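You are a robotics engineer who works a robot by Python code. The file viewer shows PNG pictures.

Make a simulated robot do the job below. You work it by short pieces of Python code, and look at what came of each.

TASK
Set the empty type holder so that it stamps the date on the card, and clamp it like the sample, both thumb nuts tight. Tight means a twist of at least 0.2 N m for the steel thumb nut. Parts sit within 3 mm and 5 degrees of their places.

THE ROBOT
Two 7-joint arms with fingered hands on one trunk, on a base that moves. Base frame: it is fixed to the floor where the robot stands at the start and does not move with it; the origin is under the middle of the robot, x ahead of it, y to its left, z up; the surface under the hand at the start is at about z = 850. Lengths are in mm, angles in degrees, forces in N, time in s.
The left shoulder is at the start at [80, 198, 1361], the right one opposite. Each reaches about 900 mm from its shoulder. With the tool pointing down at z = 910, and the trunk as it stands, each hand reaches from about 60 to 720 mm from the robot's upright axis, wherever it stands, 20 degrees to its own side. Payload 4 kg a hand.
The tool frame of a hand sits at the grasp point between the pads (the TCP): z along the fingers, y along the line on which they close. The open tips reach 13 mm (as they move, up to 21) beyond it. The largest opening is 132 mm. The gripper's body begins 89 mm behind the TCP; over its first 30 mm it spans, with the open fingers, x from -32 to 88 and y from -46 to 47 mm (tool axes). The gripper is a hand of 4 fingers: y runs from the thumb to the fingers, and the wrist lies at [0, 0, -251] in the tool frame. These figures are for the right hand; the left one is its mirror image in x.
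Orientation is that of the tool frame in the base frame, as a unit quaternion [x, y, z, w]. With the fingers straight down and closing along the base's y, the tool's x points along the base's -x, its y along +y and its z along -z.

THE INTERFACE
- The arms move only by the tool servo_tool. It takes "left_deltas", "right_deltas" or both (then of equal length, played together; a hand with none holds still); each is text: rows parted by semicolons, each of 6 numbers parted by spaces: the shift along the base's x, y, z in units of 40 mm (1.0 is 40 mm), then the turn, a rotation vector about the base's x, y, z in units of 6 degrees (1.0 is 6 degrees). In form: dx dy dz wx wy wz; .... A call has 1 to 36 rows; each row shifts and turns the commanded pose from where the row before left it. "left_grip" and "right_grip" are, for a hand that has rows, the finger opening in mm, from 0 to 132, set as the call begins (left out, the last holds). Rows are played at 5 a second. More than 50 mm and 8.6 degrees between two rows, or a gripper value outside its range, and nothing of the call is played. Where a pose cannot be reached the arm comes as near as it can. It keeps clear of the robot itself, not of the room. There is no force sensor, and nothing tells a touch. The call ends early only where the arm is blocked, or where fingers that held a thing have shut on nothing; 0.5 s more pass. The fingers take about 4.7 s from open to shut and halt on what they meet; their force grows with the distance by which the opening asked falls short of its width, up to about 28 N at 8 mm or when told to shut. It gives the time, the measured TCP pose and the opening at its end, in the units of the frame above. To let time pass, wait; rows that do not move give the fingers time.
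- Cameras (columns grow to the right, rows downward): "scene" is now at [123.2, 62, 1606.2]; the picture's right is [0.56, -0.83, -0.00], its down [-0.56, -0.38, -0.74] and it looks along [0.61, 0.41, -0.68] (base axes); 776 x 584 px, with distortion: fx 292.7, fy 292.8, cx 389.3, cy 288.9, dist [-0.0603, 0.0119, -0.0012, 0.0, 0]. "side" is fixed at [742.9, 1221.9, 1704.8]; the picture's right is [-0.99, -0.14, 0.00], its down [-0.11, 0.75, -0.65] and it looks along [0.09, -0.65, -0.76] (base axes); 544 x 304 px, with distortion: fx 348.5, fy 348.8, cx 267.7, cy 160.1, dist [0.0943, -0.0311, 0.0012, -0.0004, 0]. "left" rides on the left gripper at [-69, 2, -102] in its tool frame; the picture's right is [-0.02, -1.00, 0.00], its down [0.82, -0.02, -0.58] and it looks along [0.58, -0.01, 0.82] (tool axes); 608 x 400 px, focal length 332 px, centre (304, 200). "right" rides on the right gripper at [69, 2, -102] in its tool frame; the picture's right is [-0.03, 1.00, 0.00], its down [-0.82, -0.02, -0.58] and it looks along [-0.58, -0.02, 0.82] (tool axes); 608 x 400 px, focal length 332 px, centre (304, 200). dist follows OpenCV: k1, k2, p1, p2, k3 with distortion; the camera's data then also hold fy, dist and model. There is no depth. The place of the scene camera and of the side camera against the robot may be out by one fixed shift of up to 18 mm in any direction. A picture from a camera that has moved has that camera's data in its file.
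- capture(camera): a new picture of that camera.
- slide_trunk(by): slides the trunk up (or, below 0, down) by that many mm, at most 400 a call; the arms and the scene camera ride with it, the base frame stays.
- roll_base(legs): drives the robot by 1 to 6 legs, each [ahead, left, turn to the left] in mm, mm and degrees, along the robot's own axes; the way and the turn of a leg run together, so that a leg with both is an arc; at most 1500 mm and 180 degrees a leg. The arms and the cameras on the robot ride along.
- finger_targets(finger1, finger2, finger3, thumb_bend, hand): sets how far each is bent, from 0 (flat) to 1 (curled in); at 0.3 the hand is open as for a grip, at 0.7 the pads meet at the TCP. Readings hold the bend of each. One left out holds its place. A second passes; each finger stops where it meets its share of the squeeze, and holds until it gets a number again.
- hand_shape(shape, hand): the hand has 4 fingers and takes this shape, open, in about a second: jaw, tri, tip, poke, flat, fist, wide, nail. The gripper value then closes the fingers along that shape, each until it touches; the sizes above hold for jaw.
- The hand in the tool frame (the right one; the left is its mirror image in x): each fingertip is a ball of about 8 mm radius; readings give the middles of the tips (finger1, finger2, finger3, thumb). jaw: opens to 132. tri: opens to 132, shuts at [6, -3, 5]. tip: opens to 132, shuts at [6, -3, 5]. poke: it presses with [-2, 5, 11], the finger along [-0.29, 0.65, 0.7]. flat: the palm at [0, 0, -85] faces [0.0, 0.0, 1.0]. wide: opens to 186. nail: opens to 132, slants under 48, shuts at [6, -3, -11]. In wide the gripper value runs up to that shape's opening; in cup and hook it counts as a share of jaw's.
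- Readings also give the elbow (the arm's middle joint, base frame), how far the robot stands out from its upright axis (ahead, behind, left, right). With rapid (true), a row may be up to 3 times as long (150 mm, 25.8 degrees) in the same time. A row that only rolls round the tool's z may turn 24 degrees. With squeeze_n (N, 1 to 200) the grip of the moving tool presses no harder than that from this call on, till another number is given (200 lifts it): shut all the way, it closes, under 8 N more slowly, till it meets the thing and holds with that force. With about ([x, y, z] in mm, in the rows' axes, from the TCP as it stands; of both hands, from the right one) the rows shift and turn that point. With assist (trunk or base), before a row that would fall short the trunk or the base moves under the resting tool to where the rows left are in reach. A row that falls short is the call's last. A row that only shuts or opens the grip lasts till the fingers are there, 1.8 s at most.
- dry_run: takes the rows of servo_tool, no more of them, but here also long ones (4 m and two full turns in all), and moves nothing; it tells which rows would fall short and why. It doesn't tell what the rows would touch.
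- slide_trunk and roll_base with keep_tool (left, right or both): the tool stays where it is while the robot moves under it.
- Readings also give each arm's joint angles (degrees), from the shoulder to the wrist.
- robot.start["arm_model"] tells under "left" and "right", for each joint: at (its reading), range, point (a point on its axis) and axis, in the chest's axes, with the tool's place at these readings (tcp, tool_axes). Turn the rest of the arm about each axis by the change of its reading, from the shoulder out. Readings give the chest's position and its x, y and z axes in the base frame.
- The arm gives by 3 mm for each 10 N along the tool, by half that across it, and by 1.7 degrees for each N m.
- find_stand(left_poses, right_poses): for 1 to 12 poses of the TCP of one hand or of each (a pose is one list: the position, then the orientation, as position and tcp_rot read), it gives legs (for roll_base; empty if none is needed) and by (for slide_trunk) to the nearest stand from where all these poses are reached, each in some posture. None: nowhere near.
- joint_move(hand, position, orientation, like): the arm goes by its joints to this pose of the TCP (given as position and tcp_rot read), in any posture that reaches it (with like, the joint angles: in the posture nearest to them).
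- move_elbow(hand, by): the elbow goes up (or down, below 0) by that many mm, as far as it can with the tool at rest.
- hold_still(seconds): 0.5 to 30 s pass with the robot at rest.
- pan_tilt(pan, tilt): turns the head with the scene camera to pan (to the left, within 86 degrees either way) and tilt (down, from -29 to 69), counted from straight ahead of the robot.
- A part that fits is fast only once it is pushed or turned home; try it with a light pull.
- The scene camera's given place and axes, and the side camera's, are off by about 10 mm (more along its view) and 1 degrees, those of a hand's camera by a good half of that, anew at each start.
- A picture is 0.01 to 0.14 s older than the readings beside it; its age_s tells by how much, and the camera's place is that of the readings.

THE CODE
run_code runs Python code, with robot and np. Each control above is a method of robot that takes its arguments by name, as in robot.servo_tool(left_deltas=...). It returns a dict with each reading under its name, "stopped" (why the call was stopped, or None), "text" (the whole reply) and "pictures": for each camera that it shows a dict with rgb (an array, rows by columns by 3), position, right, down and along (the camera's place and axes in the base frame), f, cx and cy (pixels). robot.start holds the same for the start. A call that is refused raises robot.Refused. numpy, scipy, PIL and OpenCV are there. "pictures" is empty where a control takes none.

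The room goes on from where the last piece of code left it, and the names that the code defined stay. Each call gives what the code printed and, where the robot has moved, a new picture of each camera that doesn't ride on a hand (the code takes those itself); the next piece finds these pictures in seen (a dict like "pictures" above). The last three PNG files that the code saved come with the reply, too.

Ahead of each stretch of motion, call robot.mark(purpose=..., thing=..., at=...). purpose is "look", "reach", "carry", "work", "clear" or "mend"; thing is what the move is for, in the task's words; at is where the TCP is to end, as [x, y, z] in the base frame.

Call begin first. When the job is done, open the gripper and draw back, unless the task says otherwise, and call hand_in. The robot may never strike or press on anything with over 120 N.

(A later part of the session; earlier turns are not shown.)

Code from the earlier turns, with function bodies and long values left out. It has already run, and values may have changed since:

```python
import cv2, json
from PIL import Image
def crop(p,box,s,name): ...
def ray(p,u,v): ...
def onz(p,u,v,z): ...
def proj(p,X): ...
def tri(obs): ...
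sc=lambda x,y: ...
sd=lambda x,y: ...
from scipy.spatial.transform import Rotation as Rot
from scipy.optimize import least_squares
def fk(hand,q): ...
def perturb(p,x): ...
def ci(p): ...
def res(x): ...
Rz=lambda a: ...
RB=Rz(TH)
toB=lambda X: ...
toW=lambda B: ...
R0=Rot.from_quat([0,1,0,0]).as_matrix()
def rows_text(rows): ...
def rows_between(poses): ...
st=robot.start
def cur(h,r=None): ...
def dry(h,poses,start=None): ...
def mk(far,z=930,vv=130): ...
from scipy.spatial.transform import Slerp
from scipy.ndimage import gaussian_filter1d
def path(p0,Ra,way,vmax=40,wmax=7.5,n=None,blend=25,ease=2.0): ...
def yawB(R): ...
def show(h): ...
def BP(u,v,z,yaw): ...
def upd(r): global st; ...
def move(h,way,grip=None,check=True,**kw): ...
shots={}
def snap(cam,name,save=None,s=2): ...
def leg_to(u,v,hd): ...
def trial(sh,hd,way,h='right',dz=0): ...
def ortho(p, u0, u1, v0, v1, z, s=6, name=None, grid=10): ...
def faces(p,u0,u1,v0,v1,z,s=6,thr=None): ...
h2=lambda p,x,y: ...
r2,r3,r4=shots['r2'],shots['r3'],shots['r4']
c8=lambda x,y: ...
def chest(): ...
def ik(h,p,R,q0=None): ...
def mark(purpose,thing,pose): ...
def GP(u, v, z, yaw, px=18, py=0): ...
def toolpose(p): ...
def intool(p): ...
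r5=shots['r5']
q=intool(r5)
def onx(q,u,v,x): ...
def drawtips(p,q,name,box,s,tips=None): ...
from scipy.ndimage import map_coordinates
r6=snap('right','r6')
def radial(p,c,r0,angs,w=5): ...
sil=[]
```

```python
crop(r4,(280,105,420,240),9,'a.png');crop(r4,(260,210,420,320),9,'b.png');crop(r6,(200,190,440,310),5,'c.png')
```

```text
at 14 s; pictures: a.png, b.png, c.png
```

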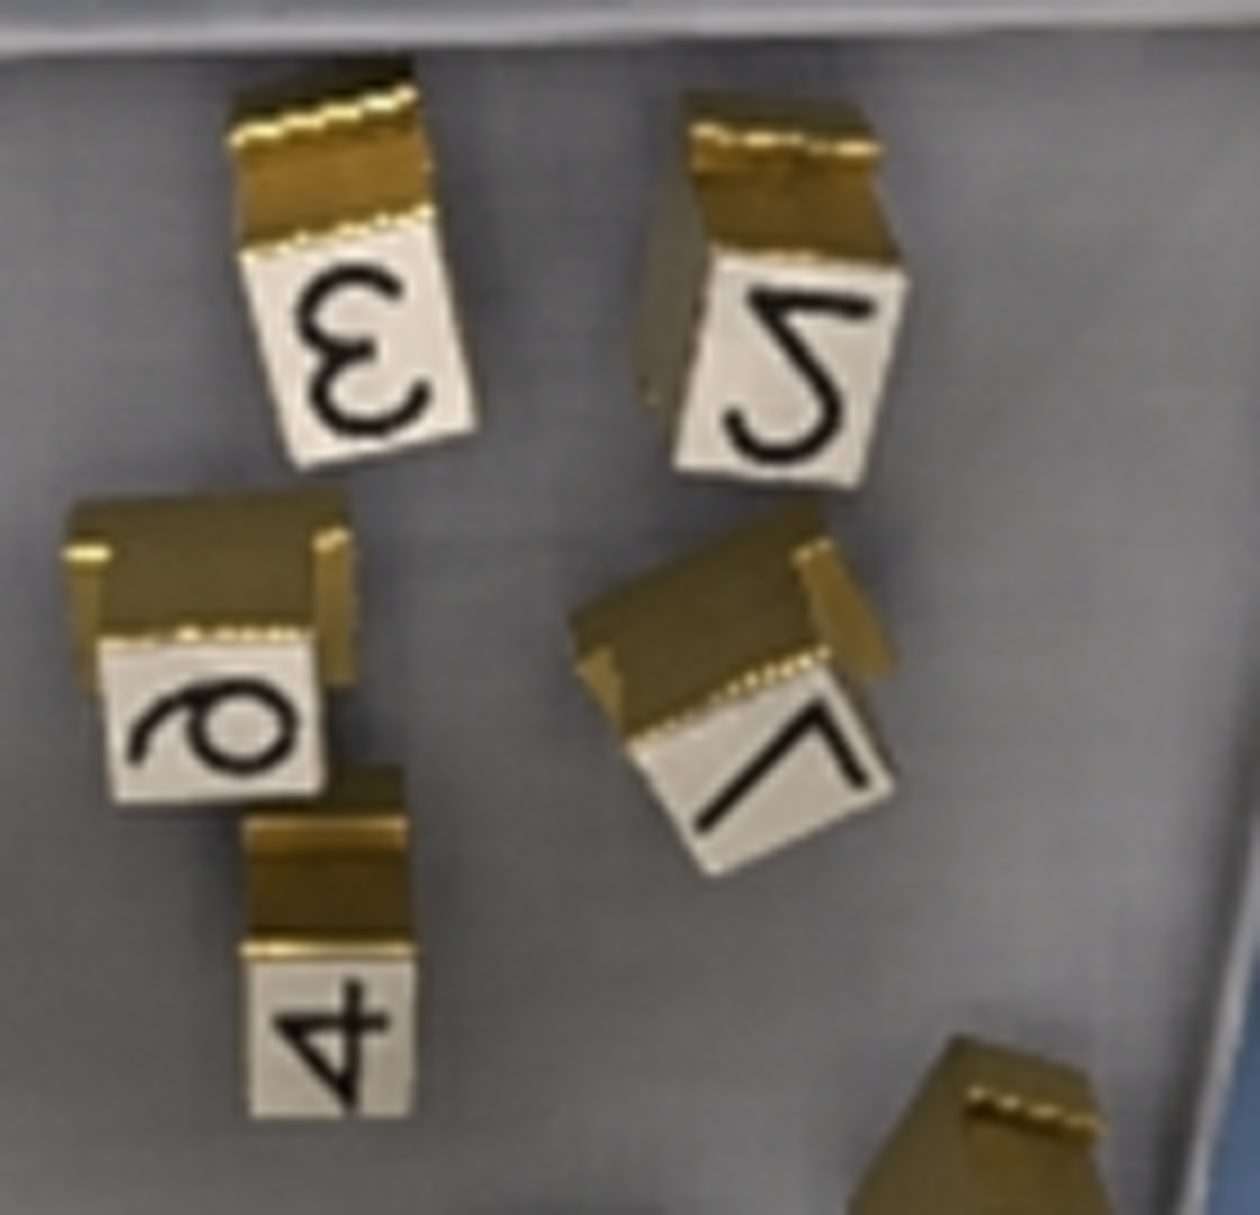

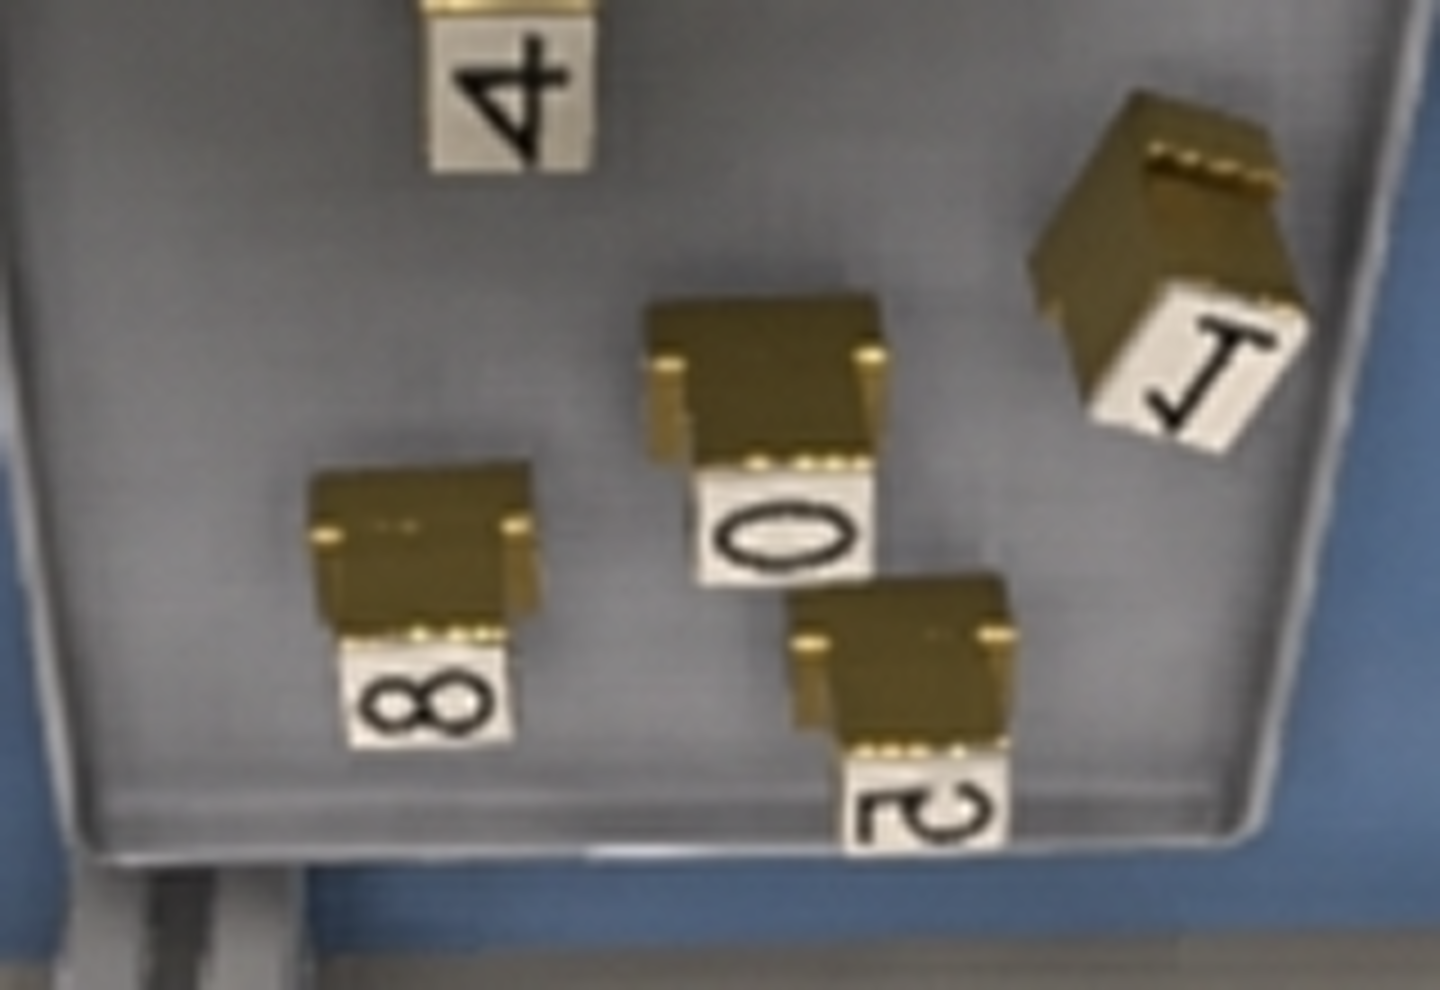

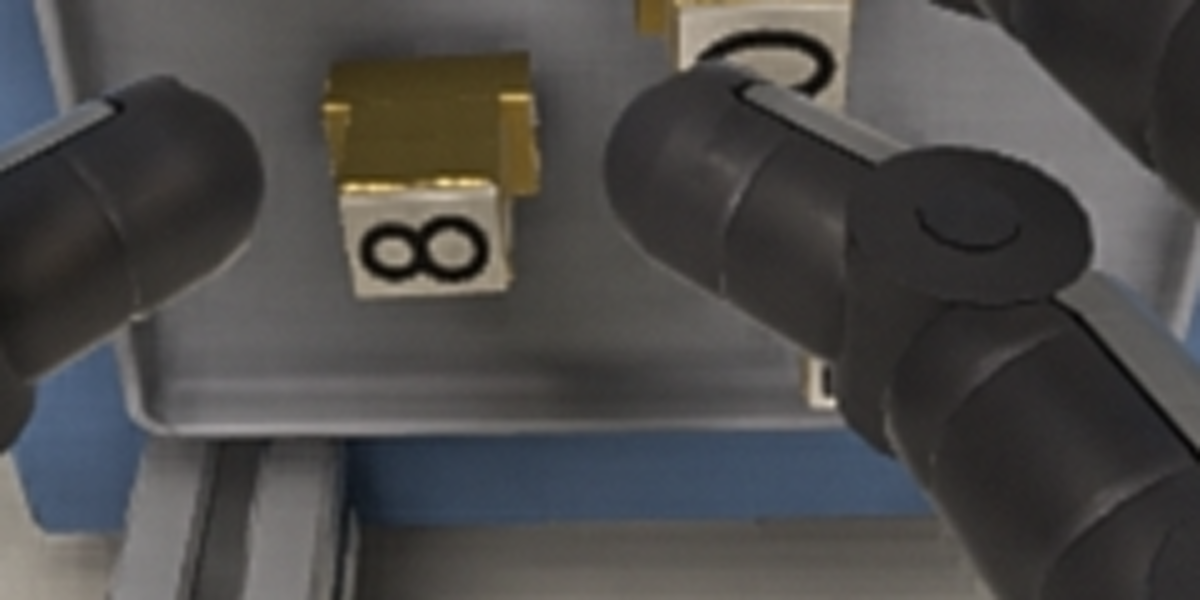

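```python
def Z(name,x0,y0,s): return lambda x,y:(name,x0+(x+.5)/s-.5,y0+(y+.5)/s-.5)
# nominal mount: mean over the pictures
def nominal(names):
    qs=[intool(shots[n]) for n in names];t=np.mean([q['position'] for q in qs],0)
    return t,Rot.from_matrix(np.array([np.stack([q['right'],q['down'],q['along']],1) for q in qs])).mean().as_matrix()
NOM={'right':nominal(['r0','r1','r2','r3','r4','r5'])};NOM['right']=(np.array([69.2,2.3,-102.1]),NOM['right'][1])
def toolB(p):
    # tool pose in the bench frame: mean of the TCP reading and what the camera's place implies
    t,R=toolpose(p);tn,Rn=NOM[p['cam']];R2=np.stack([p['right'],p['down'],p['along']],1)@Rn.T
    Rm=Rot.from_matrix(np.array([R,R2])).mean().as_matrix();t2=p['position']-Rm@tn
    return toB((t+t2)/2),RB.T@Rm
rv=lambda x:Rot.from_rotvec(np.radians(x)).as_matrix()
def mount(h,m): return NOM[h][0]+m[:3],rv(m[3:6])@NOM[h][1]
def pj(c,Rc,X,f=332.5):
    d=(np.atleast_2d(X)-c)@Rc;return np.array([303.5,199.5])+f*d[:,:2]/d[:,2:]
TY={'3':(406.7,92,190.5),'2':(409.9,127,-8.5),'7':(448.8,127,118),'4':(478,88,-1),'1':(518.2,156,-22),'0':(537.5,115,90),'9':(440.5,78,90),'8':(561,75,91),'5':(583,131,90)}
DIM=np.array([18,15,24,888,864,854.])
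def tcorn(t,lev,d):
    L=d[0] if lev==0 else d[2];return np.array([[t[0],t[1],d[3+lev]]])+np.array([[a*L/2,b*d[1]/2,0] for a in(1,-1) for b in(1,-1)])@Rz(t[2]).T
tobs=[]
def addt(z,n,lev,pts,m=None):
    for x,y in pts:
        s,u,v=z(x,y);t,R=toolB(shots[s]);mt,mR=mount('right',m if m is not None else np.array([0,7,0,0,0,0.]))
        e=np.linalg.norm(pj(t+R@mt,R@mR,tcorn(TY[n],lev,DIM))-[u,v],axis=1);tobs.append((s,n,lev,int(np.argmin(e)),u,v))
        if e.min()>7: print('far',s,n,lev,e)
z=Z('r4',280,105,9)
addt(z,'3',0,[(240,257),(438,211),(480,428),(300,469)]);addt(z,'2',0,[(714,250),(909,265),(858,488),(672,470)])
addt(z,'9',0,[(96,638),(316,629),(327,795),(112,805)]);addt(z,'7',0,[(624,738),(826,652),(900,794),(713,879)])
addt(z,'4',0,[(243,948),(418,948),(415,1118),(249,1118)]);addt(z,'9',1,[(62,550),(353,534),(356,682)]);addt(z,'9',2,[(68,499),(346,489)])
addt(z,'7',2,[(565,611),(822,503)]);addt(z,'7',1,[(832,538),(897,666)]);addt(z,'4',1,[(242,820),(408,818)]);addt(z,'3',1,[(228,135),(417,88)]);addt(z,'2',1,[(690,128),(880,144)])
z=Z('r4',260,210,9)
addt(z,'1',0,[(1168,278),(1312,315),(1223,455),(1085,418)]);addt(z,'0',0,[(694,463),(878,461),(874,582),(696,586)]);addt(z,'8',0,[(337,637),(510,632),(516,743),(348,750)]);addt(z,'5',0,[(842,751),(1010,748),(1007,851),(843,856)])
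addt(z,'0',2,[(642,298),(878,291)]);addt(z,'8',2,[(307,471),(532,461)]);addt(z,'1',2,[(1137,88),(1268,125),(1027,266)]);addt(z,'0',1,[(644,360),(889,352)]);addt(z,'8',1,[(307,533),(537,523)])
z=Z('r6',230,0,5)
addt(z,'4',0,[(241,359),(429,358),(426,577),(250,578)]);addt(z,'4',1,[(251,273),(424,273)]);addt(z,'9',0,[(80,133),(319,123)]);addt(z,'7',0,[(662,60),(746,252),(962,118)]);addt(z,'7',1,[(594,66),(677,237)])
addt(z,'8',0,[(189,1136),(352,1130),(359,1243),(203,1249)]);addt(z,'8',2,[(178,1013),(380,1002)]);addt(z,'8',1,[(172,1055),(386,1045),(390,1142)]);addt(z,'0',0,[(523,947),(703,942)]);addt(z,'0',1,[(481,872),(713,866),(486,983)]);addt(z,'0',2,[(481,834)])
z=Z('r2',255,255,8)
addt(z,'3',0,[(442,294),(570,276),(593,384),(470,405)]);addt(z,'2',0,[(735,293),(862,300),(834,412),(714,404)]);addt(z,'9',0,[(349,468),(494,465),(495,553),(358,556)]);addt(z,'4',0,[(443,617),(552,615),(554,706),(446,708)])
addt(z,'1',0,[(928,752),(1030,770),(973,853),(882,832)]);addt(z,'0',0,[(620,846),(746,843),(742,912),(622,915)]);addt(z,'8',0,[(378,935),(497,931),(499,997),(382,1000)]);addt(z,'7',0,[(690,524),(809,483),(866,548),(748,592)])
pobs=[('r0','nut1',448.6,185.3),('r2','nut1',252.3,72.2)]
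PT={'nut1':np.array([189,51,860.])}
def BA(extra=None):
    names=sorted({o[0] for o in tobs}|{o[0] for o in pobs});tn=list(TY);pn=list(PT);TB={n:toolB(shots[n]) for n in names}
    x0=np.concatenate([MR,[8.5],DIM,np.ravel([TY[k] for k in tn]),np.ravel([PT[k] for k in pn]),np.zeros(6*len(names)),np.zeros(3*len(sil))])
    a=13+3*len(tn);b=a+3*len(pn);c=b+6*len(names)
    def f(x,parts=False):
        mt,mR=mount('right',x[:6]);d=x[7:13];cam={};r0=list(x[:3]/5)+list(x[3:6]/.6)
        for i,n in enumerate(names):
            e=x[b+6*i:b+6*i+6];t,R=TB[n];R=rv(e[3:])@R;cam[n]=(t+e[:3]+R@mt,R@mR);r0+=list(e[:3]/.6)+list(e[3:]/.08)
        r1=[(pj(*cam[s],tcorn(x[13+3*tn.index(n):16+3*tn.index(n)],lev,d)[k])[0]-[u,v])/.5 for s,n,lev,k,u,v in tobs]
        r2=[(pj(*cam[s],x[a+3*pn.index(n):a+3*pn.index(n)+3])[0]-[u,v])/.5 for s,n,u,v in pobs]
        r3=[]
        for j,(p,i,e) in enumerate(sil):
            tp=np.array(p['st']['right_fingertips'][i]);tp=np.array([18*np.sign(tp[0]),(74 if abs(tp[1])>60 else 21.5)*np.sign(tp[1]),5])+x[c+3*j:c+3*j+3]
            dd=np.c_[(e-[303.5,199.5])/332.5,np.ones(len(e))]@mR.T;dd/=np.linalg.norm(dd,axis=1)[:,None]
            r3+=list((np.linalg.norm(np.cross(dd,tp-mt),axis=1)-x[6])/.5)+list(x[c+3*j:c+3*j+3]/.4)
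        if parts: return [np.sqrt(np.mean(np.square(r))) for r in(r0,r1,r2,r3)]
        return np.concatenate([r0,np.ravel(r1),np.ravel(r2),r3])
    s=least_squares(f,x0,loss='soft_l1',f_scale=2);x=s.x;sd_=np.sqrt(np.diag(np.linalg.inv(s.jac.T@s.jac)))
    print('rms',np.round(f(x,True),2).tolist(),'mount',np.round(x[:6],2).tolist(),'sd',np.round(sd_[:6],2).tolist(),'tip r %.1f'%x[6],'dim',x[7:13])
    for i,n in enumerate(names):print(n,np.round(x[b+6*i:b+6*i+6],2).tolist())
    return x[:6],x[7:13],{k:tuple(x[13+3*i:16+3*i]) for i,k in enumerate(tn)},{k:x[a+3*i:a+3*i+3] for i,k in enumerate(pn)}
MR=np.array([0,7,0,0,0,0.])
MR,DIM,TY,PT=BA();print({k:np.round(v,1).tolist() for k,v in TY.items()},PT)
```

```text
far r6 4 0 [61.3 47.1 41.5  9.2]
far r6 4 0 [39.4  7.5 54.9 37.7]
far r6 4 1 [63.5 52.6 37.6  7.6]
far r6 7 0 [56.3 65.4  7.5 44.5]
far r6 8 2 [41.9 43.4  8.2 13.6]
far r6 8 1 [43.  44.8  7.8 14.3]
far r6 0 1 [46.7 47.3  7.  18.1]
far r6 0 1 [53.  44.  26.4  7. ]
rms [0.7, 2.82, 0.06, 0.4] mount [-7.32, 7.68, 8.05, 0.09, 0.54, 0.61] sd [0.39, 0.41, 0.54, 0.16, 0.14, 0.11] tip r 8.0 dim [ 19.1  16.   26.1 880.4 863.2 854.1]
r0 [0.05, -0.05, 0.02, -0.0, -0.0, -0.0]
r2 [0.09, 0.01, 0.61, 0.01, -0.01, -0.02]
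r4 [-0.05, -0.31, -0.11, -0.04, -0.06, 0.05]
r6 [-0.09, 0.35, -0.49, 0.04, 0.1, -0.04]
{'3': [411.0, 91.4, 189.9], '2': [415.5, 125.5, -8.4], '7': [453.8, 125.3, 117.6], '4': [481.4, 86.0, -2.7], '1': [521.0, 153.2, -21.6], '0': [540.8, 112.0, 89.7], '9': [445.7, 77.0, 89.5], '8': [564.5, 73.2, 89.7], '5': [586.9, 128.6, 90.8]} {'nut1': array([193.8,  51.7, 855.3])}
at 14 s; pictures: none, as the robot has not moved
```

```python
MM={'right':MR}
def camB(p,e=None):
    t,R=toolB(p)
    if e is not None: t=t+e[:3];R=rv(e[3:])@R
    mt,mR=mount(p['cam'],MM[p['cam']]);return t+R@mt,R@mR
def cal(p,e=None):
    c,Rc=camB(p,e);q=dict(p);q['position']=toW(c);W=RB@Rc;q['right'],q['down'],q['along']=W.T;q['cx']=303.5;q['cy']=199.5;return q
for i,(s,n,lev,k,u,v) in enumerate(tobs):
    e=np.linalg.norm(pj(*camB(shots[s]),tcorn(TY[n],lev,DIM))-[u,v],axis=1)
    if e[k]>3: print(s,n,lev,k,e); tobs[i]=(s,n,lev,int(np.argmin(e)),u,v)
MR,DIM,TY,PT=BA();MM['right']=MR;print({k:np.round(v,1).tolist() for k,v in TY.items()},PT)
for n,a,b in [('label bot',(851,579),(926,305)),('label top',(868,637),(958,358)),('screw',(900,673),(1003,398)),('trayfr',(526,541),(480,215)),('trayfl',(811,538),(880,205)),('tbr',(528,771),(503,633))]:
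    X,e=tri([h2(cal(r2),*a),h2(cal(r4),*b)]);print(n,toB(X),e)
print('card br',toB(onz(*h2(cal(r2),980,187),850)))
print(toolB(r6)[0])
mt,mR=mount('right',MR);qt=dict(position=mt,right=mR[:,0],down=mR[:,1],along=mR[:,2],f=332.5,cx=303.5,cy=199.5)
print('DIP',onx(qt,410,128,27),onx(qt,151,143,27),onx(qt,393.5,234,-9),onx(qt,173,239,-9),'PIP',onx(qt,516,192,29),onx(qt,89,323,-7))
drawtips(r6,qt,'a.png',(160,90,400,260),4)
```

```text
r4 8 2 3 [25.1 27.3  0.2 10.5]
r4 8 2 1 [ 0.1 10.7 25.1 26.6]
r4 8 1 3 [25.4 27.4  0.8 10.1]
r4 8 1 1 [ 0.6 10.3 25.9 27.1]
rms [0.64, 1.0, 0.08, 0.4] mount [-7.47, 7.81, 7.96, 0.14, 0.63, 0.63] sd [0.39, 0.41, 0.54, 0.17, 0.14, 0.11] tip r 8.0 dim [ 19.1  16.1  26.1 879.9 862.9 853.8]
r0 [0.07, -0.07, 0.03, -0.0, -0.01, -0.01]
r2 [-0.02, 0.05, 0.64, 0.01, -0.03, -0.01]
r4 [0.12, -0.28, -0.21, -0.02, -0.0, 0.0]
r6 [-0.17, 0.29, -0.4, 0.02, 0.05, -0.0]
{'3': [411.0, 91.3, 189.8], '2': [415.4, 125.4, -8.4], '7': [453.7, 125.2, 117.7], '4': [481.4, 85.8, -2.6], '1': [520.8, 153.0, -21.6], '0': [540.8, 111.8, 89.7], '9': [445.6, 76.9, 89.5], '8': [564.9, 73.1, 90.3], '5': [586.5, 128.3, 90.7]} {'nut1': array([193.7,  51.5, 854.9])}
label bot [441.5 211.3 848.9] [0.2, 0.2]
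label top [446.5 211.  883.4] [0.3, 0.3]
screw [455.4 223.4 898.8] [0.2, 0.2]
trayfr [387.6  34.1 861.5] [0.1, 0.1]
trayfl [392.7 180.  862.1] [0.0, 0.0]
tbr [658.   -1.7 843.9] [0.2, 0.2]
card br [220.4 226.4 850. ]
[498.2  80.5 934.1]
DIP [ 27.   36.2 -12.6] [ 27.  -30.3 -16.5] [ -9.   36.1 -12.6] [ -9.  -35.5 -12.1] PIP [ 29.   45.2 -46.3] [ -7.  -44.9 -44.7]
at 14 s; pictures: a.png
```

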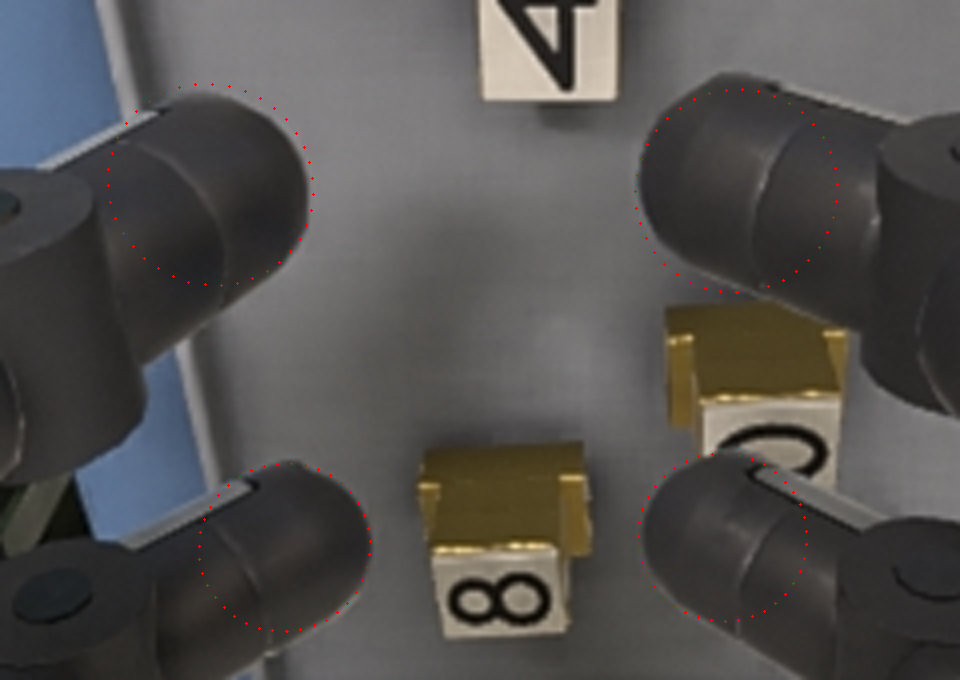

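```python
def estW(p,e=None):
    t,R=toolB(p)
    if e is not None: t=t+np.array(e[:3]);R=rv(e[3:])@R
    return toW(t),RB@R
def go(h,start,way,grip=None,check=True,**kw):
    ex={k:kw.pop(k) for k in ('squeeze_n',) if k in kw}
    ps=path(*start,way,**kw); a={h+'_deltas':rows_text(rows_between(ps))}
    if check:
        t=robot.dry_run(**a)['text']
        if not t.startswith('every'): raise RuntimeError(t)
    if grip is not None: a[h+'_grip']=grip
    upd(robot.servo_tool(**a,**ex)); print('rows',len(ps)-1,end=' ');show(h); return st
def grip(h,w,sq=None,n=1):
    a={h+'_deltas':';'.join(['0 0 0 0 0 0']*n),h+'_grip':w}
    if sq: a['squeeze_n']=sq
    upd(robot.servo_tool(**a));print('w',st[h+'_gripper_width'],st[h+'_fingertips'],'t',st['clock'],st['stopped'])
def overlay(p,polys,name,box=(150,0,450,280),s=4,e=None,cam=None):
    x0,y0,x1,y1=box;im=cv2.resize(np.ascontiguousarray(p['rgb'][y0:y1,x0:x1]),None,fx=s,fy=s,interpolation=cv2.INTER_CUBIC)
    c=cam or camB(p,e)
    for X,col in polys:
        px=(pj(*c,X)-[x0,y0]+.5)*s-.5
        cv2.polylines(im,[np.round(px*8).astype(np.int32)],True,col,1,cv2.LINE_AA,3)
    Image.fromarray(im).save(name)
def typolys(names): return [(tcorn(TY[n],0,DIM)[[0,1,3,2]],(255,0,0)) for n in names]
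t=TY['4'];g=GP(t[0],t[1],879.5,t[2]);mark('reach','type 4',g)
go('right',estW(r6,[-.17,.29,-.4,0,0,0]),[GP(t[0],t[1],905,t[2]),g],vmax=14,blend=10)
p=snap('right','r7');print(toolB(p)[0],toB(g[0]));overlay(p,typolys(TY),'a.png')
```

```text
rows 6 right B [499.9  85.1 879.4] yaw -2.5 z-axis [-0.005, 0.005, -1.0] w 25.8 q [6.6, 26.4, 27.5, 40.6, 141.5, 116.1, 47.4] t 15.7 stop None
[499.4  85.1 879.1] [499.4  85.  879.5]
at 16 s; pictures: scene, side, a.png
```

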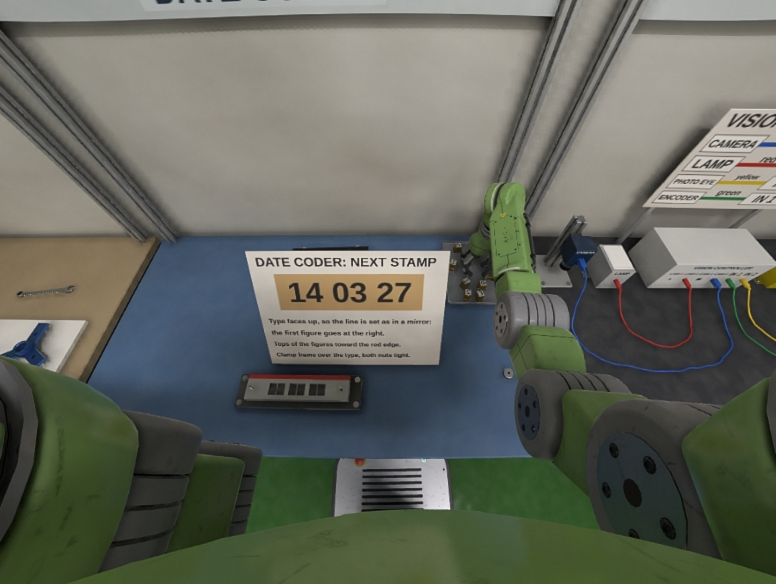

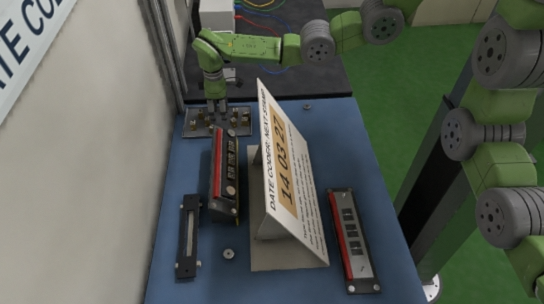

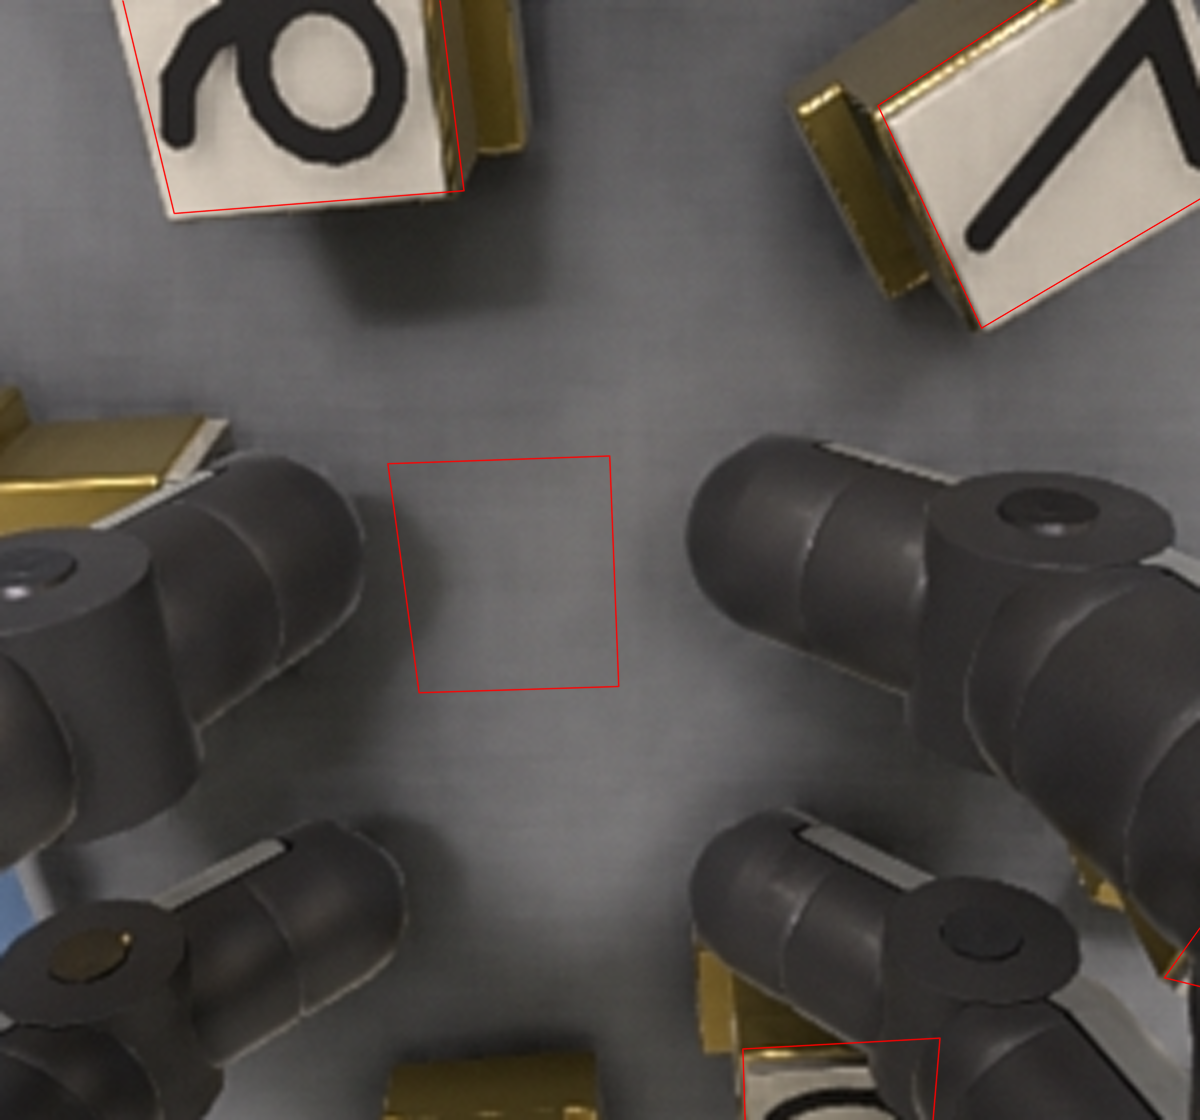

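```python
print(st['text']);print(shots['r6']['st']['chest position'])
p=snap('right','r8','a.png',2);crop(p,(60,50,280,220),6,'b.png');crop(seen['side'],(170,80,270,150),10,'c.png')
print(p['st']['clock'],toolB(p)[0])
```

```text
clock: 15.7
left_position: [334.4, 1147.5, 1001.0]
left_tcp_rot: [-0.486, 0.874, 0.0, 0.0]
left_gripper_width: 131.6
left_shape: jaw
left_bend: [0.3, 0.3, 0.3, 0.3]
left_fingertips: [[-17.7, 74.0, 4.9], [18.8, 74.4, 5.0], [18.5, -73.1, 5.2], [-17.8, -73.9, 4.5]]
left_joint angles: [86.7, 3.7, 68.3, 38.6, 56.7, -143.5, 104.8]
left_elbow: [381.9, 854.0, 1180.4]
right_position: [1039.1, 352.5, 879.4]
right_tcp_rot: [-0.09, 0.996, 0.002, -0.003]
right_gripper_width: 25.8
right_shape: tip
right_bend: [0.62, 0.62, 0.62, 0.62]
right_fingertips: [[17.1, 20.9, 4.8], [-18.4, 20.7, 5.0], [-17.9, -21.0, 4.7], [18.5, -20.3, 4.9]]
right_joint angles: [6.6, 26.4, 27.5, 40.6, 141.5, 116.1, 47.4]
right_elbow: [732.0, 313.3, 1141.2]
right joints allow a turn about the tool's z of: [120.0, -230.0]
trunk travel left (down, up): [-775.0, 65.0]
robot x, y, heading: [376.7, 460.7, 13.1]
stands out: [679.0, 275.0, 756.0, 319.0]
chest position: [384.1, 464.7, 1364.6]
chest axes: [[0.9738, 0.2273, -0.0027], [-0.2273, 0.9738, -0.001], [0.0024, 0.0016, 1.0]]
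head pan, tilt: [0.1, 58.0]
[382.1, 464.6, 1362.8]
15.7 [499.4  85.1 879.1]
at 16 s; pictures: a.png, b.png, c.png
```

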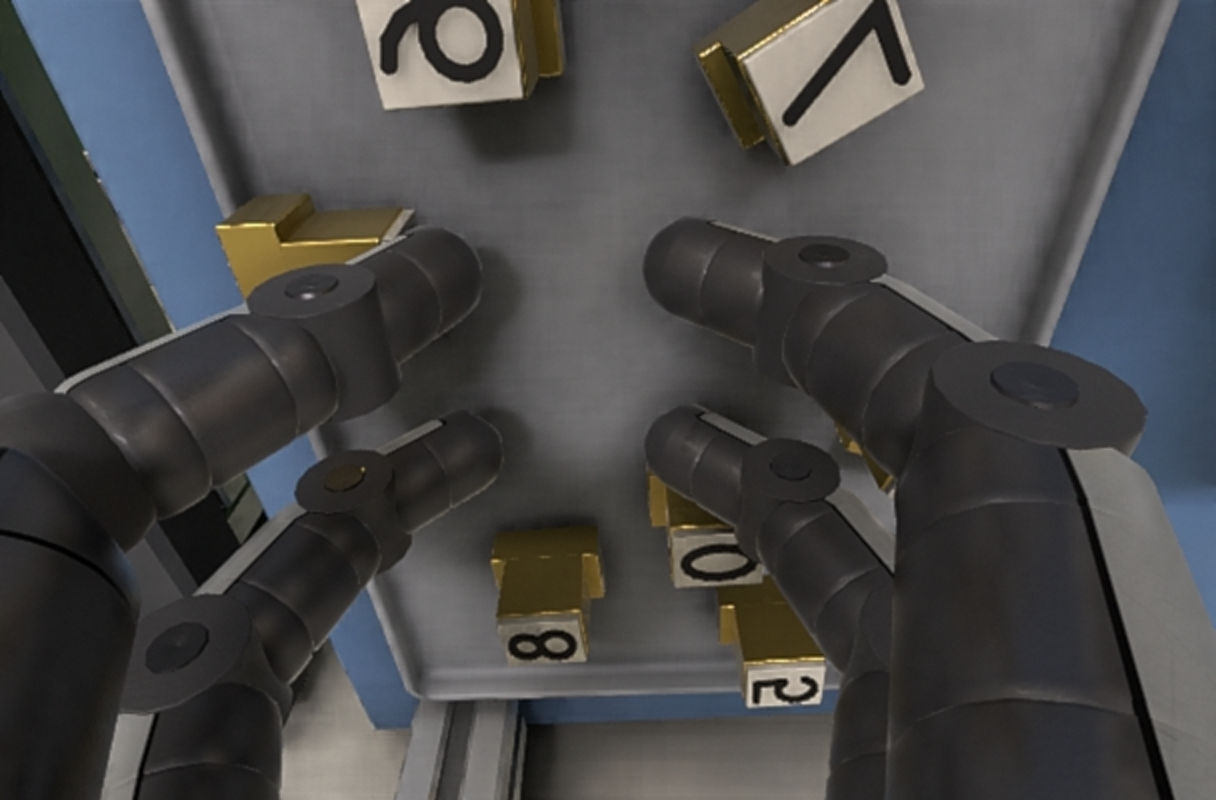

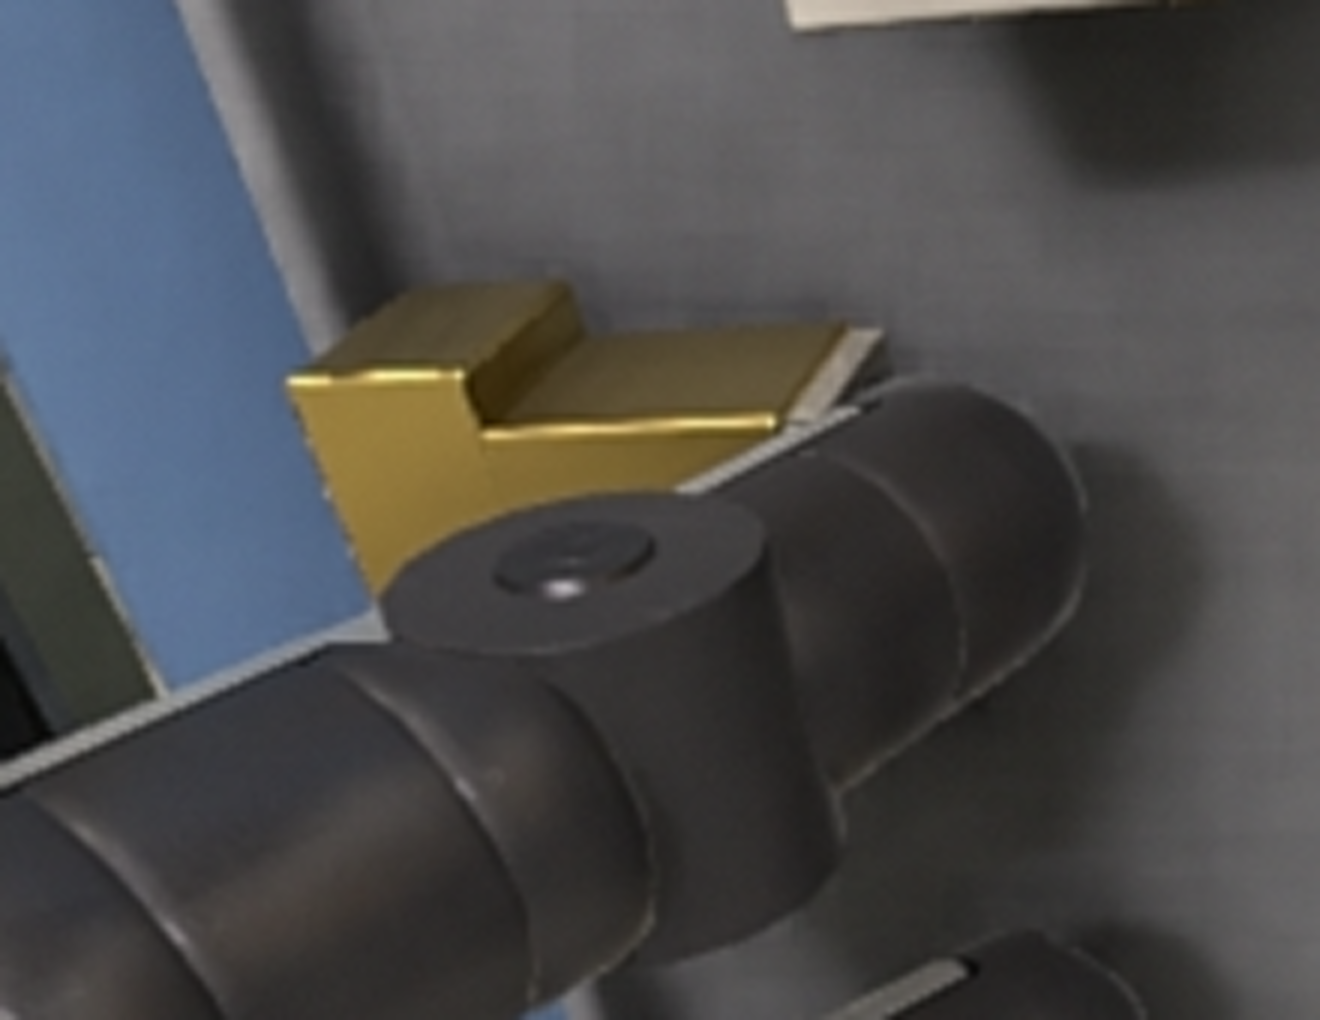

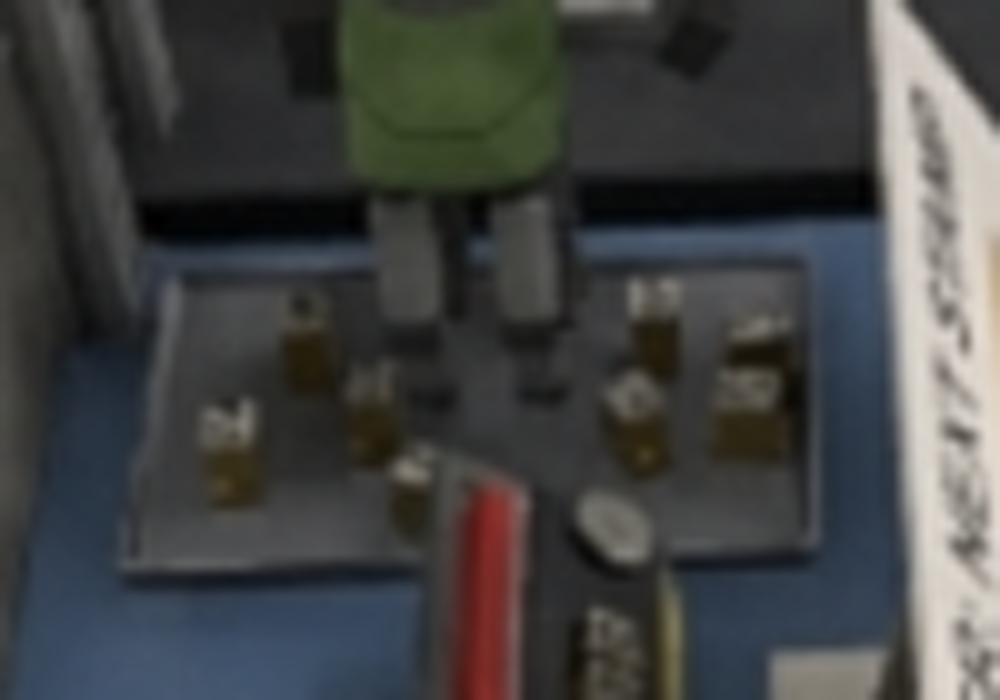

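```python
t=TY['4']
ps=path(*estW(r6,[-.17,.29,-.4,0,0,0]),[GP(t[0],t[1],905,t[2]),g],vmax=14,blend=10)
for a,B in ps: print(toB(a),'%.2f'%yawB(B),np.round(RB.T@B[:,2],4).tolist())
print(rows_text(rows_between(ps)))
c=cal(shots['r8']);z=Z('r8',60,50,6)
for n,b,h in [('flange base up',(287,381),869.8),('flange top up',(466,375),869.8),('shank',(482,434),869.8),('top up',(780,420),869.8),('top low',(848,323),853.8),('face low',(883,329),853.8),('flange top low',(566,280),853.8),('flange base low',(408,290),853.8),('rim',(230,170),862),('rim',(310,340),862)]:
    print(n,toB(onz(c,*z(*b)[1:],h)))
for n in ('r4','r6','r8'):
    s_=shots[n]['st'];a,B,pts,_=fk('right',s_['right_joint angles']);C=np.array(s_['chest axes']).T
    print(n,toB(C@a+s_['chest position'])-toolB(shots[n])[0],s_['chest position'],s_['right_joint angles'])
q=np.array(shots['r8']['st']['right_joint angles']);C=np.array(st['chest axes']).T
for i in range(7):
    d=np.zeros(7);d[i]=1;print(i+1,RB.T@C@(fk('right',q+d)[0]-fk('right',q)[0]))
```

```text
[498.1  80.8 933.7] -1.00 [0.0, -0.0048, -1.0]
[498.2  81.3 930.3] -1.20 [-0.0, -0.0042, -1.0]
[498.7  82.8 920.2] -1.77 [-0.0, -0.0025, -1.0]
[499.3  84.6 906.7] -2.53 [-0.0, -0.0003, -1.0]
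[499.4  85.  893.1] -2.63 [0.0, 0.0, -1.0]
[499.4  85.  882.9] -2.63 [0.0, 0.0, -1.0]
[499.4  85.  879.5] -2.63 [0.0, 0.0, -1.0]
0.0011 0.0130 -0.0842 0.0052 0.0011 -0.0318; 0.0033 0.0389 -0.2525 0.0157 0.0033 -0.0954; 0.0040 0.0471 -0.3370 0.0209 0.0044 -0.1272; 0.0010 0.0113 -0.3397 0.0027 0.0006 -0.0163; 0.0000 0.0001 -0.2555 0.0000 0.0000 0.0000; 0.0000 0.0000 -0.0852 0.0000 0.0000 0.0000
flange base up [470.7  31.8 869.8]
flange top up [471.1  41.5 869.8]
shank [474.4  41.2 869.8]
top up [474.9  57.5 869.8]
top low [474.8  57.1 853.8]
face low [475.4  59.1 853.8]
flange top low [470.9  40.9 853.8]
flange base low [470.7  31.3 853.8]
rim [461.4  28.7 862. ]
rim [470.8  29.2 862. ]
r4 [-2.3 -2.1  1.3] [380.9, 465.0, 1365.8] [9.8, -15.5, 77.7, 53.9, 112.3, 156.6, 14.5]
r6 [-1.6 -1.1  0.3] [382.1, 464.6, 1362.8] [6.9, 23.6, 37.1, 41.1, 134.8, 127.1, 39.3]
r8 [-0.4 -1.9  1.8] [384.1, 464.7, 1364.6] [6.6, 26.4, 27.5, 40.6, 141.5, 116.1, 47.4]
1 [-1.1 -9.3 -0. ]
2 [ 8.3 -0.9  9.5]
3 [ 5.7 -0.6  8.1]
4 [ 4.5 -0.5  5.4]
5 [0.5 4.3 0.1]
6 [-2.7  2.7  0. ]
7 [ 0. -0. -0.]
at 16 s; pictures: none, as the robot has not moved
```

```python
def path(p0,Ra,way,vmax=40,wmax=8.0,n=None,sig=.6,ease=1.5):
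    ps=[np.array(p0,float)]+[np.array(w[0],float) for w in way]; Rs=[Ra]+[w[1] for w in way]
    vs=[w[2] if len(w)>2 else vmax for w in way]
    c=[max(np.linalg.norm(b-a)/v,np.degrees(Rot.from_matrix(B@A.T).magnitude())/wmax,1e-3) for a,b,A,B,v in zip(ps[:-1],ps[1:],Rs[:-1],Rs[1:],vs)]
    s=np.concatenate([[0],np.cumsum(c)]);T=s[-1];g=np.linspace(0,T,1201)
    Pp=np.stack([np.interp(g,s,np.array(ps)[:,k]) for k in range(3)],1)
    if len(way)>1 and sig>0:
        sg=min(sig/(T/1200),250);pad=int(4*sg)+1
        Pp=gaussian_filter1d(np.concatenate([2*Pp[0]-Pp[pad:0:-1],Pp,2*Pp[-1]-Pp[-2:-pad-2:-1]]),sg,axis=0)[pad:-pad]
    sl=Slerp(s,Rot.from_matrix(np.array(Rs)))
    if n is None: n=max(1,int(np.ceil(T+ease*min(1,T))))
    tt=np.linspace(0,n,n*20+1);e=max(min(ease,n/2),1e-3)
    v=np.minimum(1,np.minimum(tt,n-tt)/e)+1e-6;S_=np.concatenate([[0],np.cumsum((v[1:]+v[:-1])/2)]);S_=np.clip(S_/S_[-1]*T,0,T)[::20]
    return [(np.array([np.interp(x,g,Pp[:,k]) for k in range(3)]),sl(x).as_matrix()) for x in S_]
V=lambda pose,v:(pose[0],pose[1],v)
def up(pose,dz): return (pose[0]+[0,0,dz],pose[1])
t=TY['7'];yw=t[2]-90;mark('reach','type 7',GP(t[0],t[1],879.5,yw))
s0=estW(shots['r8'])
go('right',s0,[V(up(s0,16),4),V(up(s0,30),8),V(GP(t[0],t[1],908,yw),12),V(GP(t[0],t[1],900,yw),4)],grip=32,squeeze_n=10)
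p=snap('right','r9');print(toolB(p)[0],toB(GP(t[0],t[1],900,yw)[0]));overlay(p,typolys([k for k in TY if k!='4']),'a.png',(0,0,608,400),2)
```

```text
rows 14 right B [469.1 133.5 900.4] yaw 27.4 z-axis [0.003, 0.004, -1.0] w 32.4 q [1.5, 13.7, 40.9, 45.8, 136.8, 124.5, 17.8] t 18.7 stop None
[469.5 133.  900.1] [469.7 133.6 900. ]
at 19 s; pictures: scene, side, a.png
```

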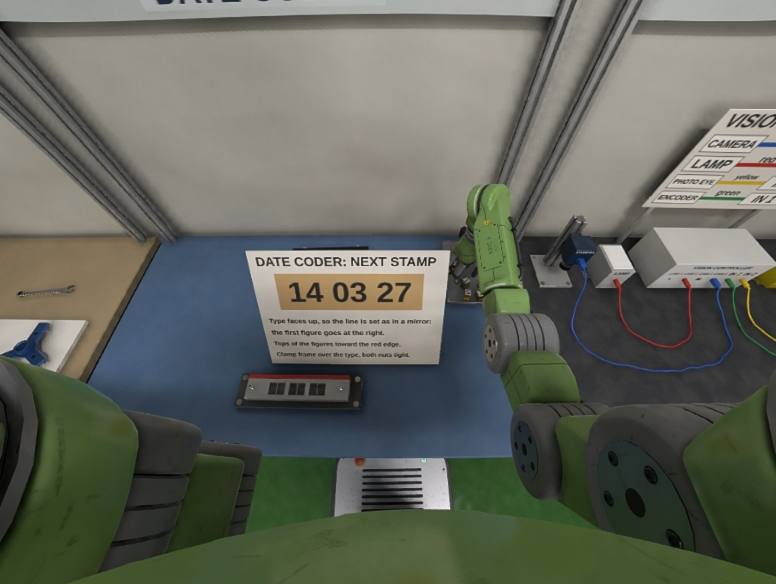

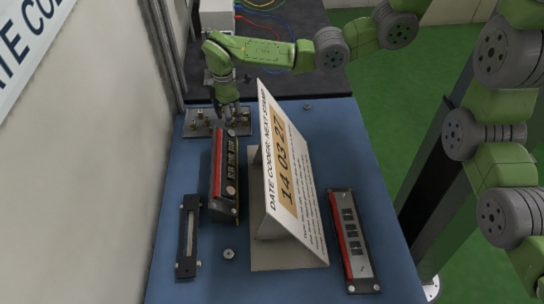

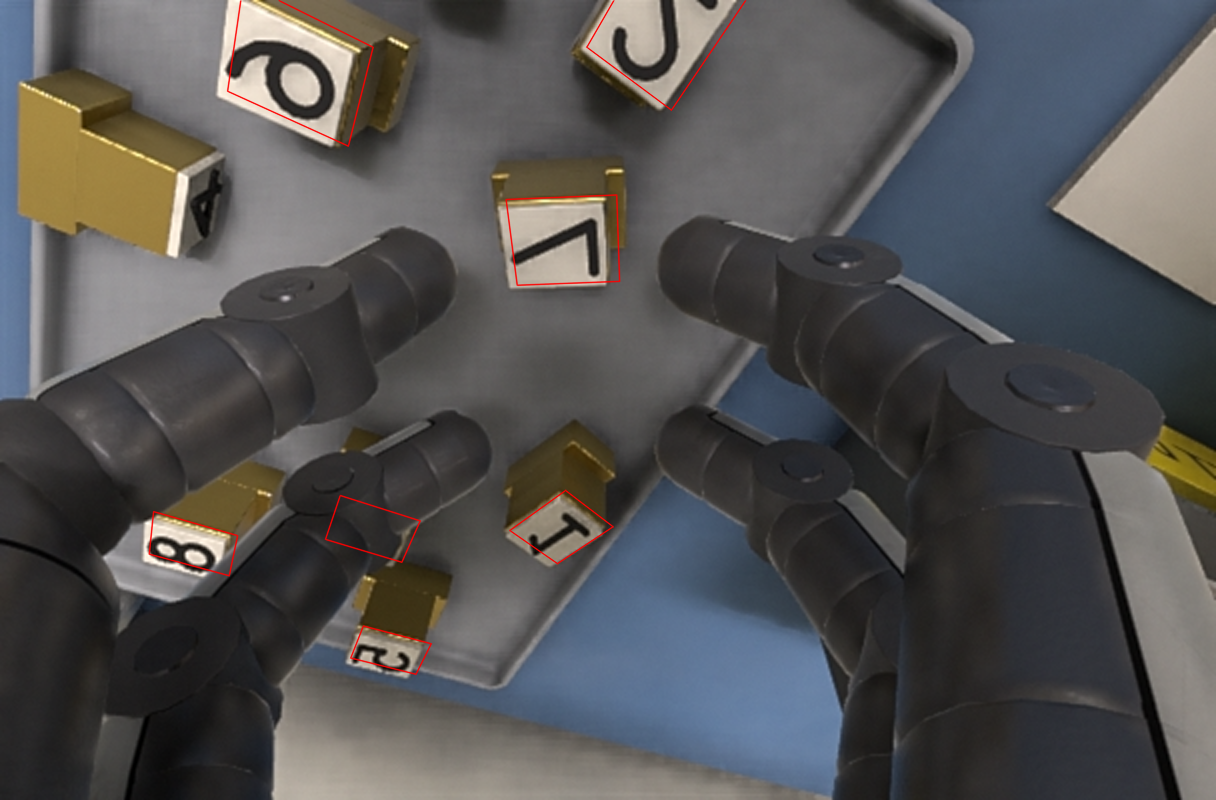

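```python
def findface(p,guess,z=881,r=17,s=8,name=None):
    u,v=guess[:2];im=ortho(cal(p),u-r,u+r,v-r,v+r,z,s,name);f=im.astype(float);b=f[...,2]
    n=b.shape[0];cen=b[n//2-5*s:n//2+5*s,n//2-5*s:n//2+5*s];w=np.percentile(cen,80)
    m=((b>w*.84)&(f[...,0]-b<.3*b)&(f[...,0]-b>2)).astype(np.uint8)
    m=cv2.morphologyEx(m,cv2.MORPH_OPEN,np.ones((4,4),np.uint8));m=cv2.morphologyEx(m,cv2.MORPH_CLOSE,cv2.getStructuringElement(cv2.MORPH_ELLIPSE,(4*s+1,4*s+1)))
    c=max(cv2.findContours(m,cv2.RETR_EXTERNAL,cv2.CHAIN_APPROX_NONE)[0],key=cv2.contourArea)
    (x,y),(a,b_),an=cv2.minAreaRect(c);an=-an;k=round((guess[2]-an)/90);an+=90*k
    L,W=(b_,a) if k%2==0 else (a,b_)
    out=(u+r-(y+.5)/s,v+r-(x+.5)/s,an);print('face',np.round(out,1),'size %.1f x %.1f'%(L/s,W/s));return out
t=findface(p,TY['7']);yw=t[2]-90
g=GP(t[0],t[1],879,yw);s0=estW(p)
go('right',s0,[V(up(g,14),4),V(g,3.5)])
p=snap('right','r10');print(toolB(p)[0],toB(g[0]));overlay(p,typolys([k for k in TY if k!='4']),'a.png',(0,0,608,400),2);findface(p,TY['7']);
```

```text
face [454.9 123.8 117.6] size 18.1 x 15.2
rows 8 right B [470.1 132.6 878.5] yaw 27.4 z-axis [0.001, -0.006, -1.0] w 32.4 q [1.4, 15.2, 36.9, 45.1, 138.9, 119.9, 20.6] t 20.8 stop None
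[470.3 132.4 877.8] [470.8 132.1 879. ]
face [453.5 124.5 118. ] size 17.9 x 15.3
at 21 s; pictures: scene, side, a.png
```

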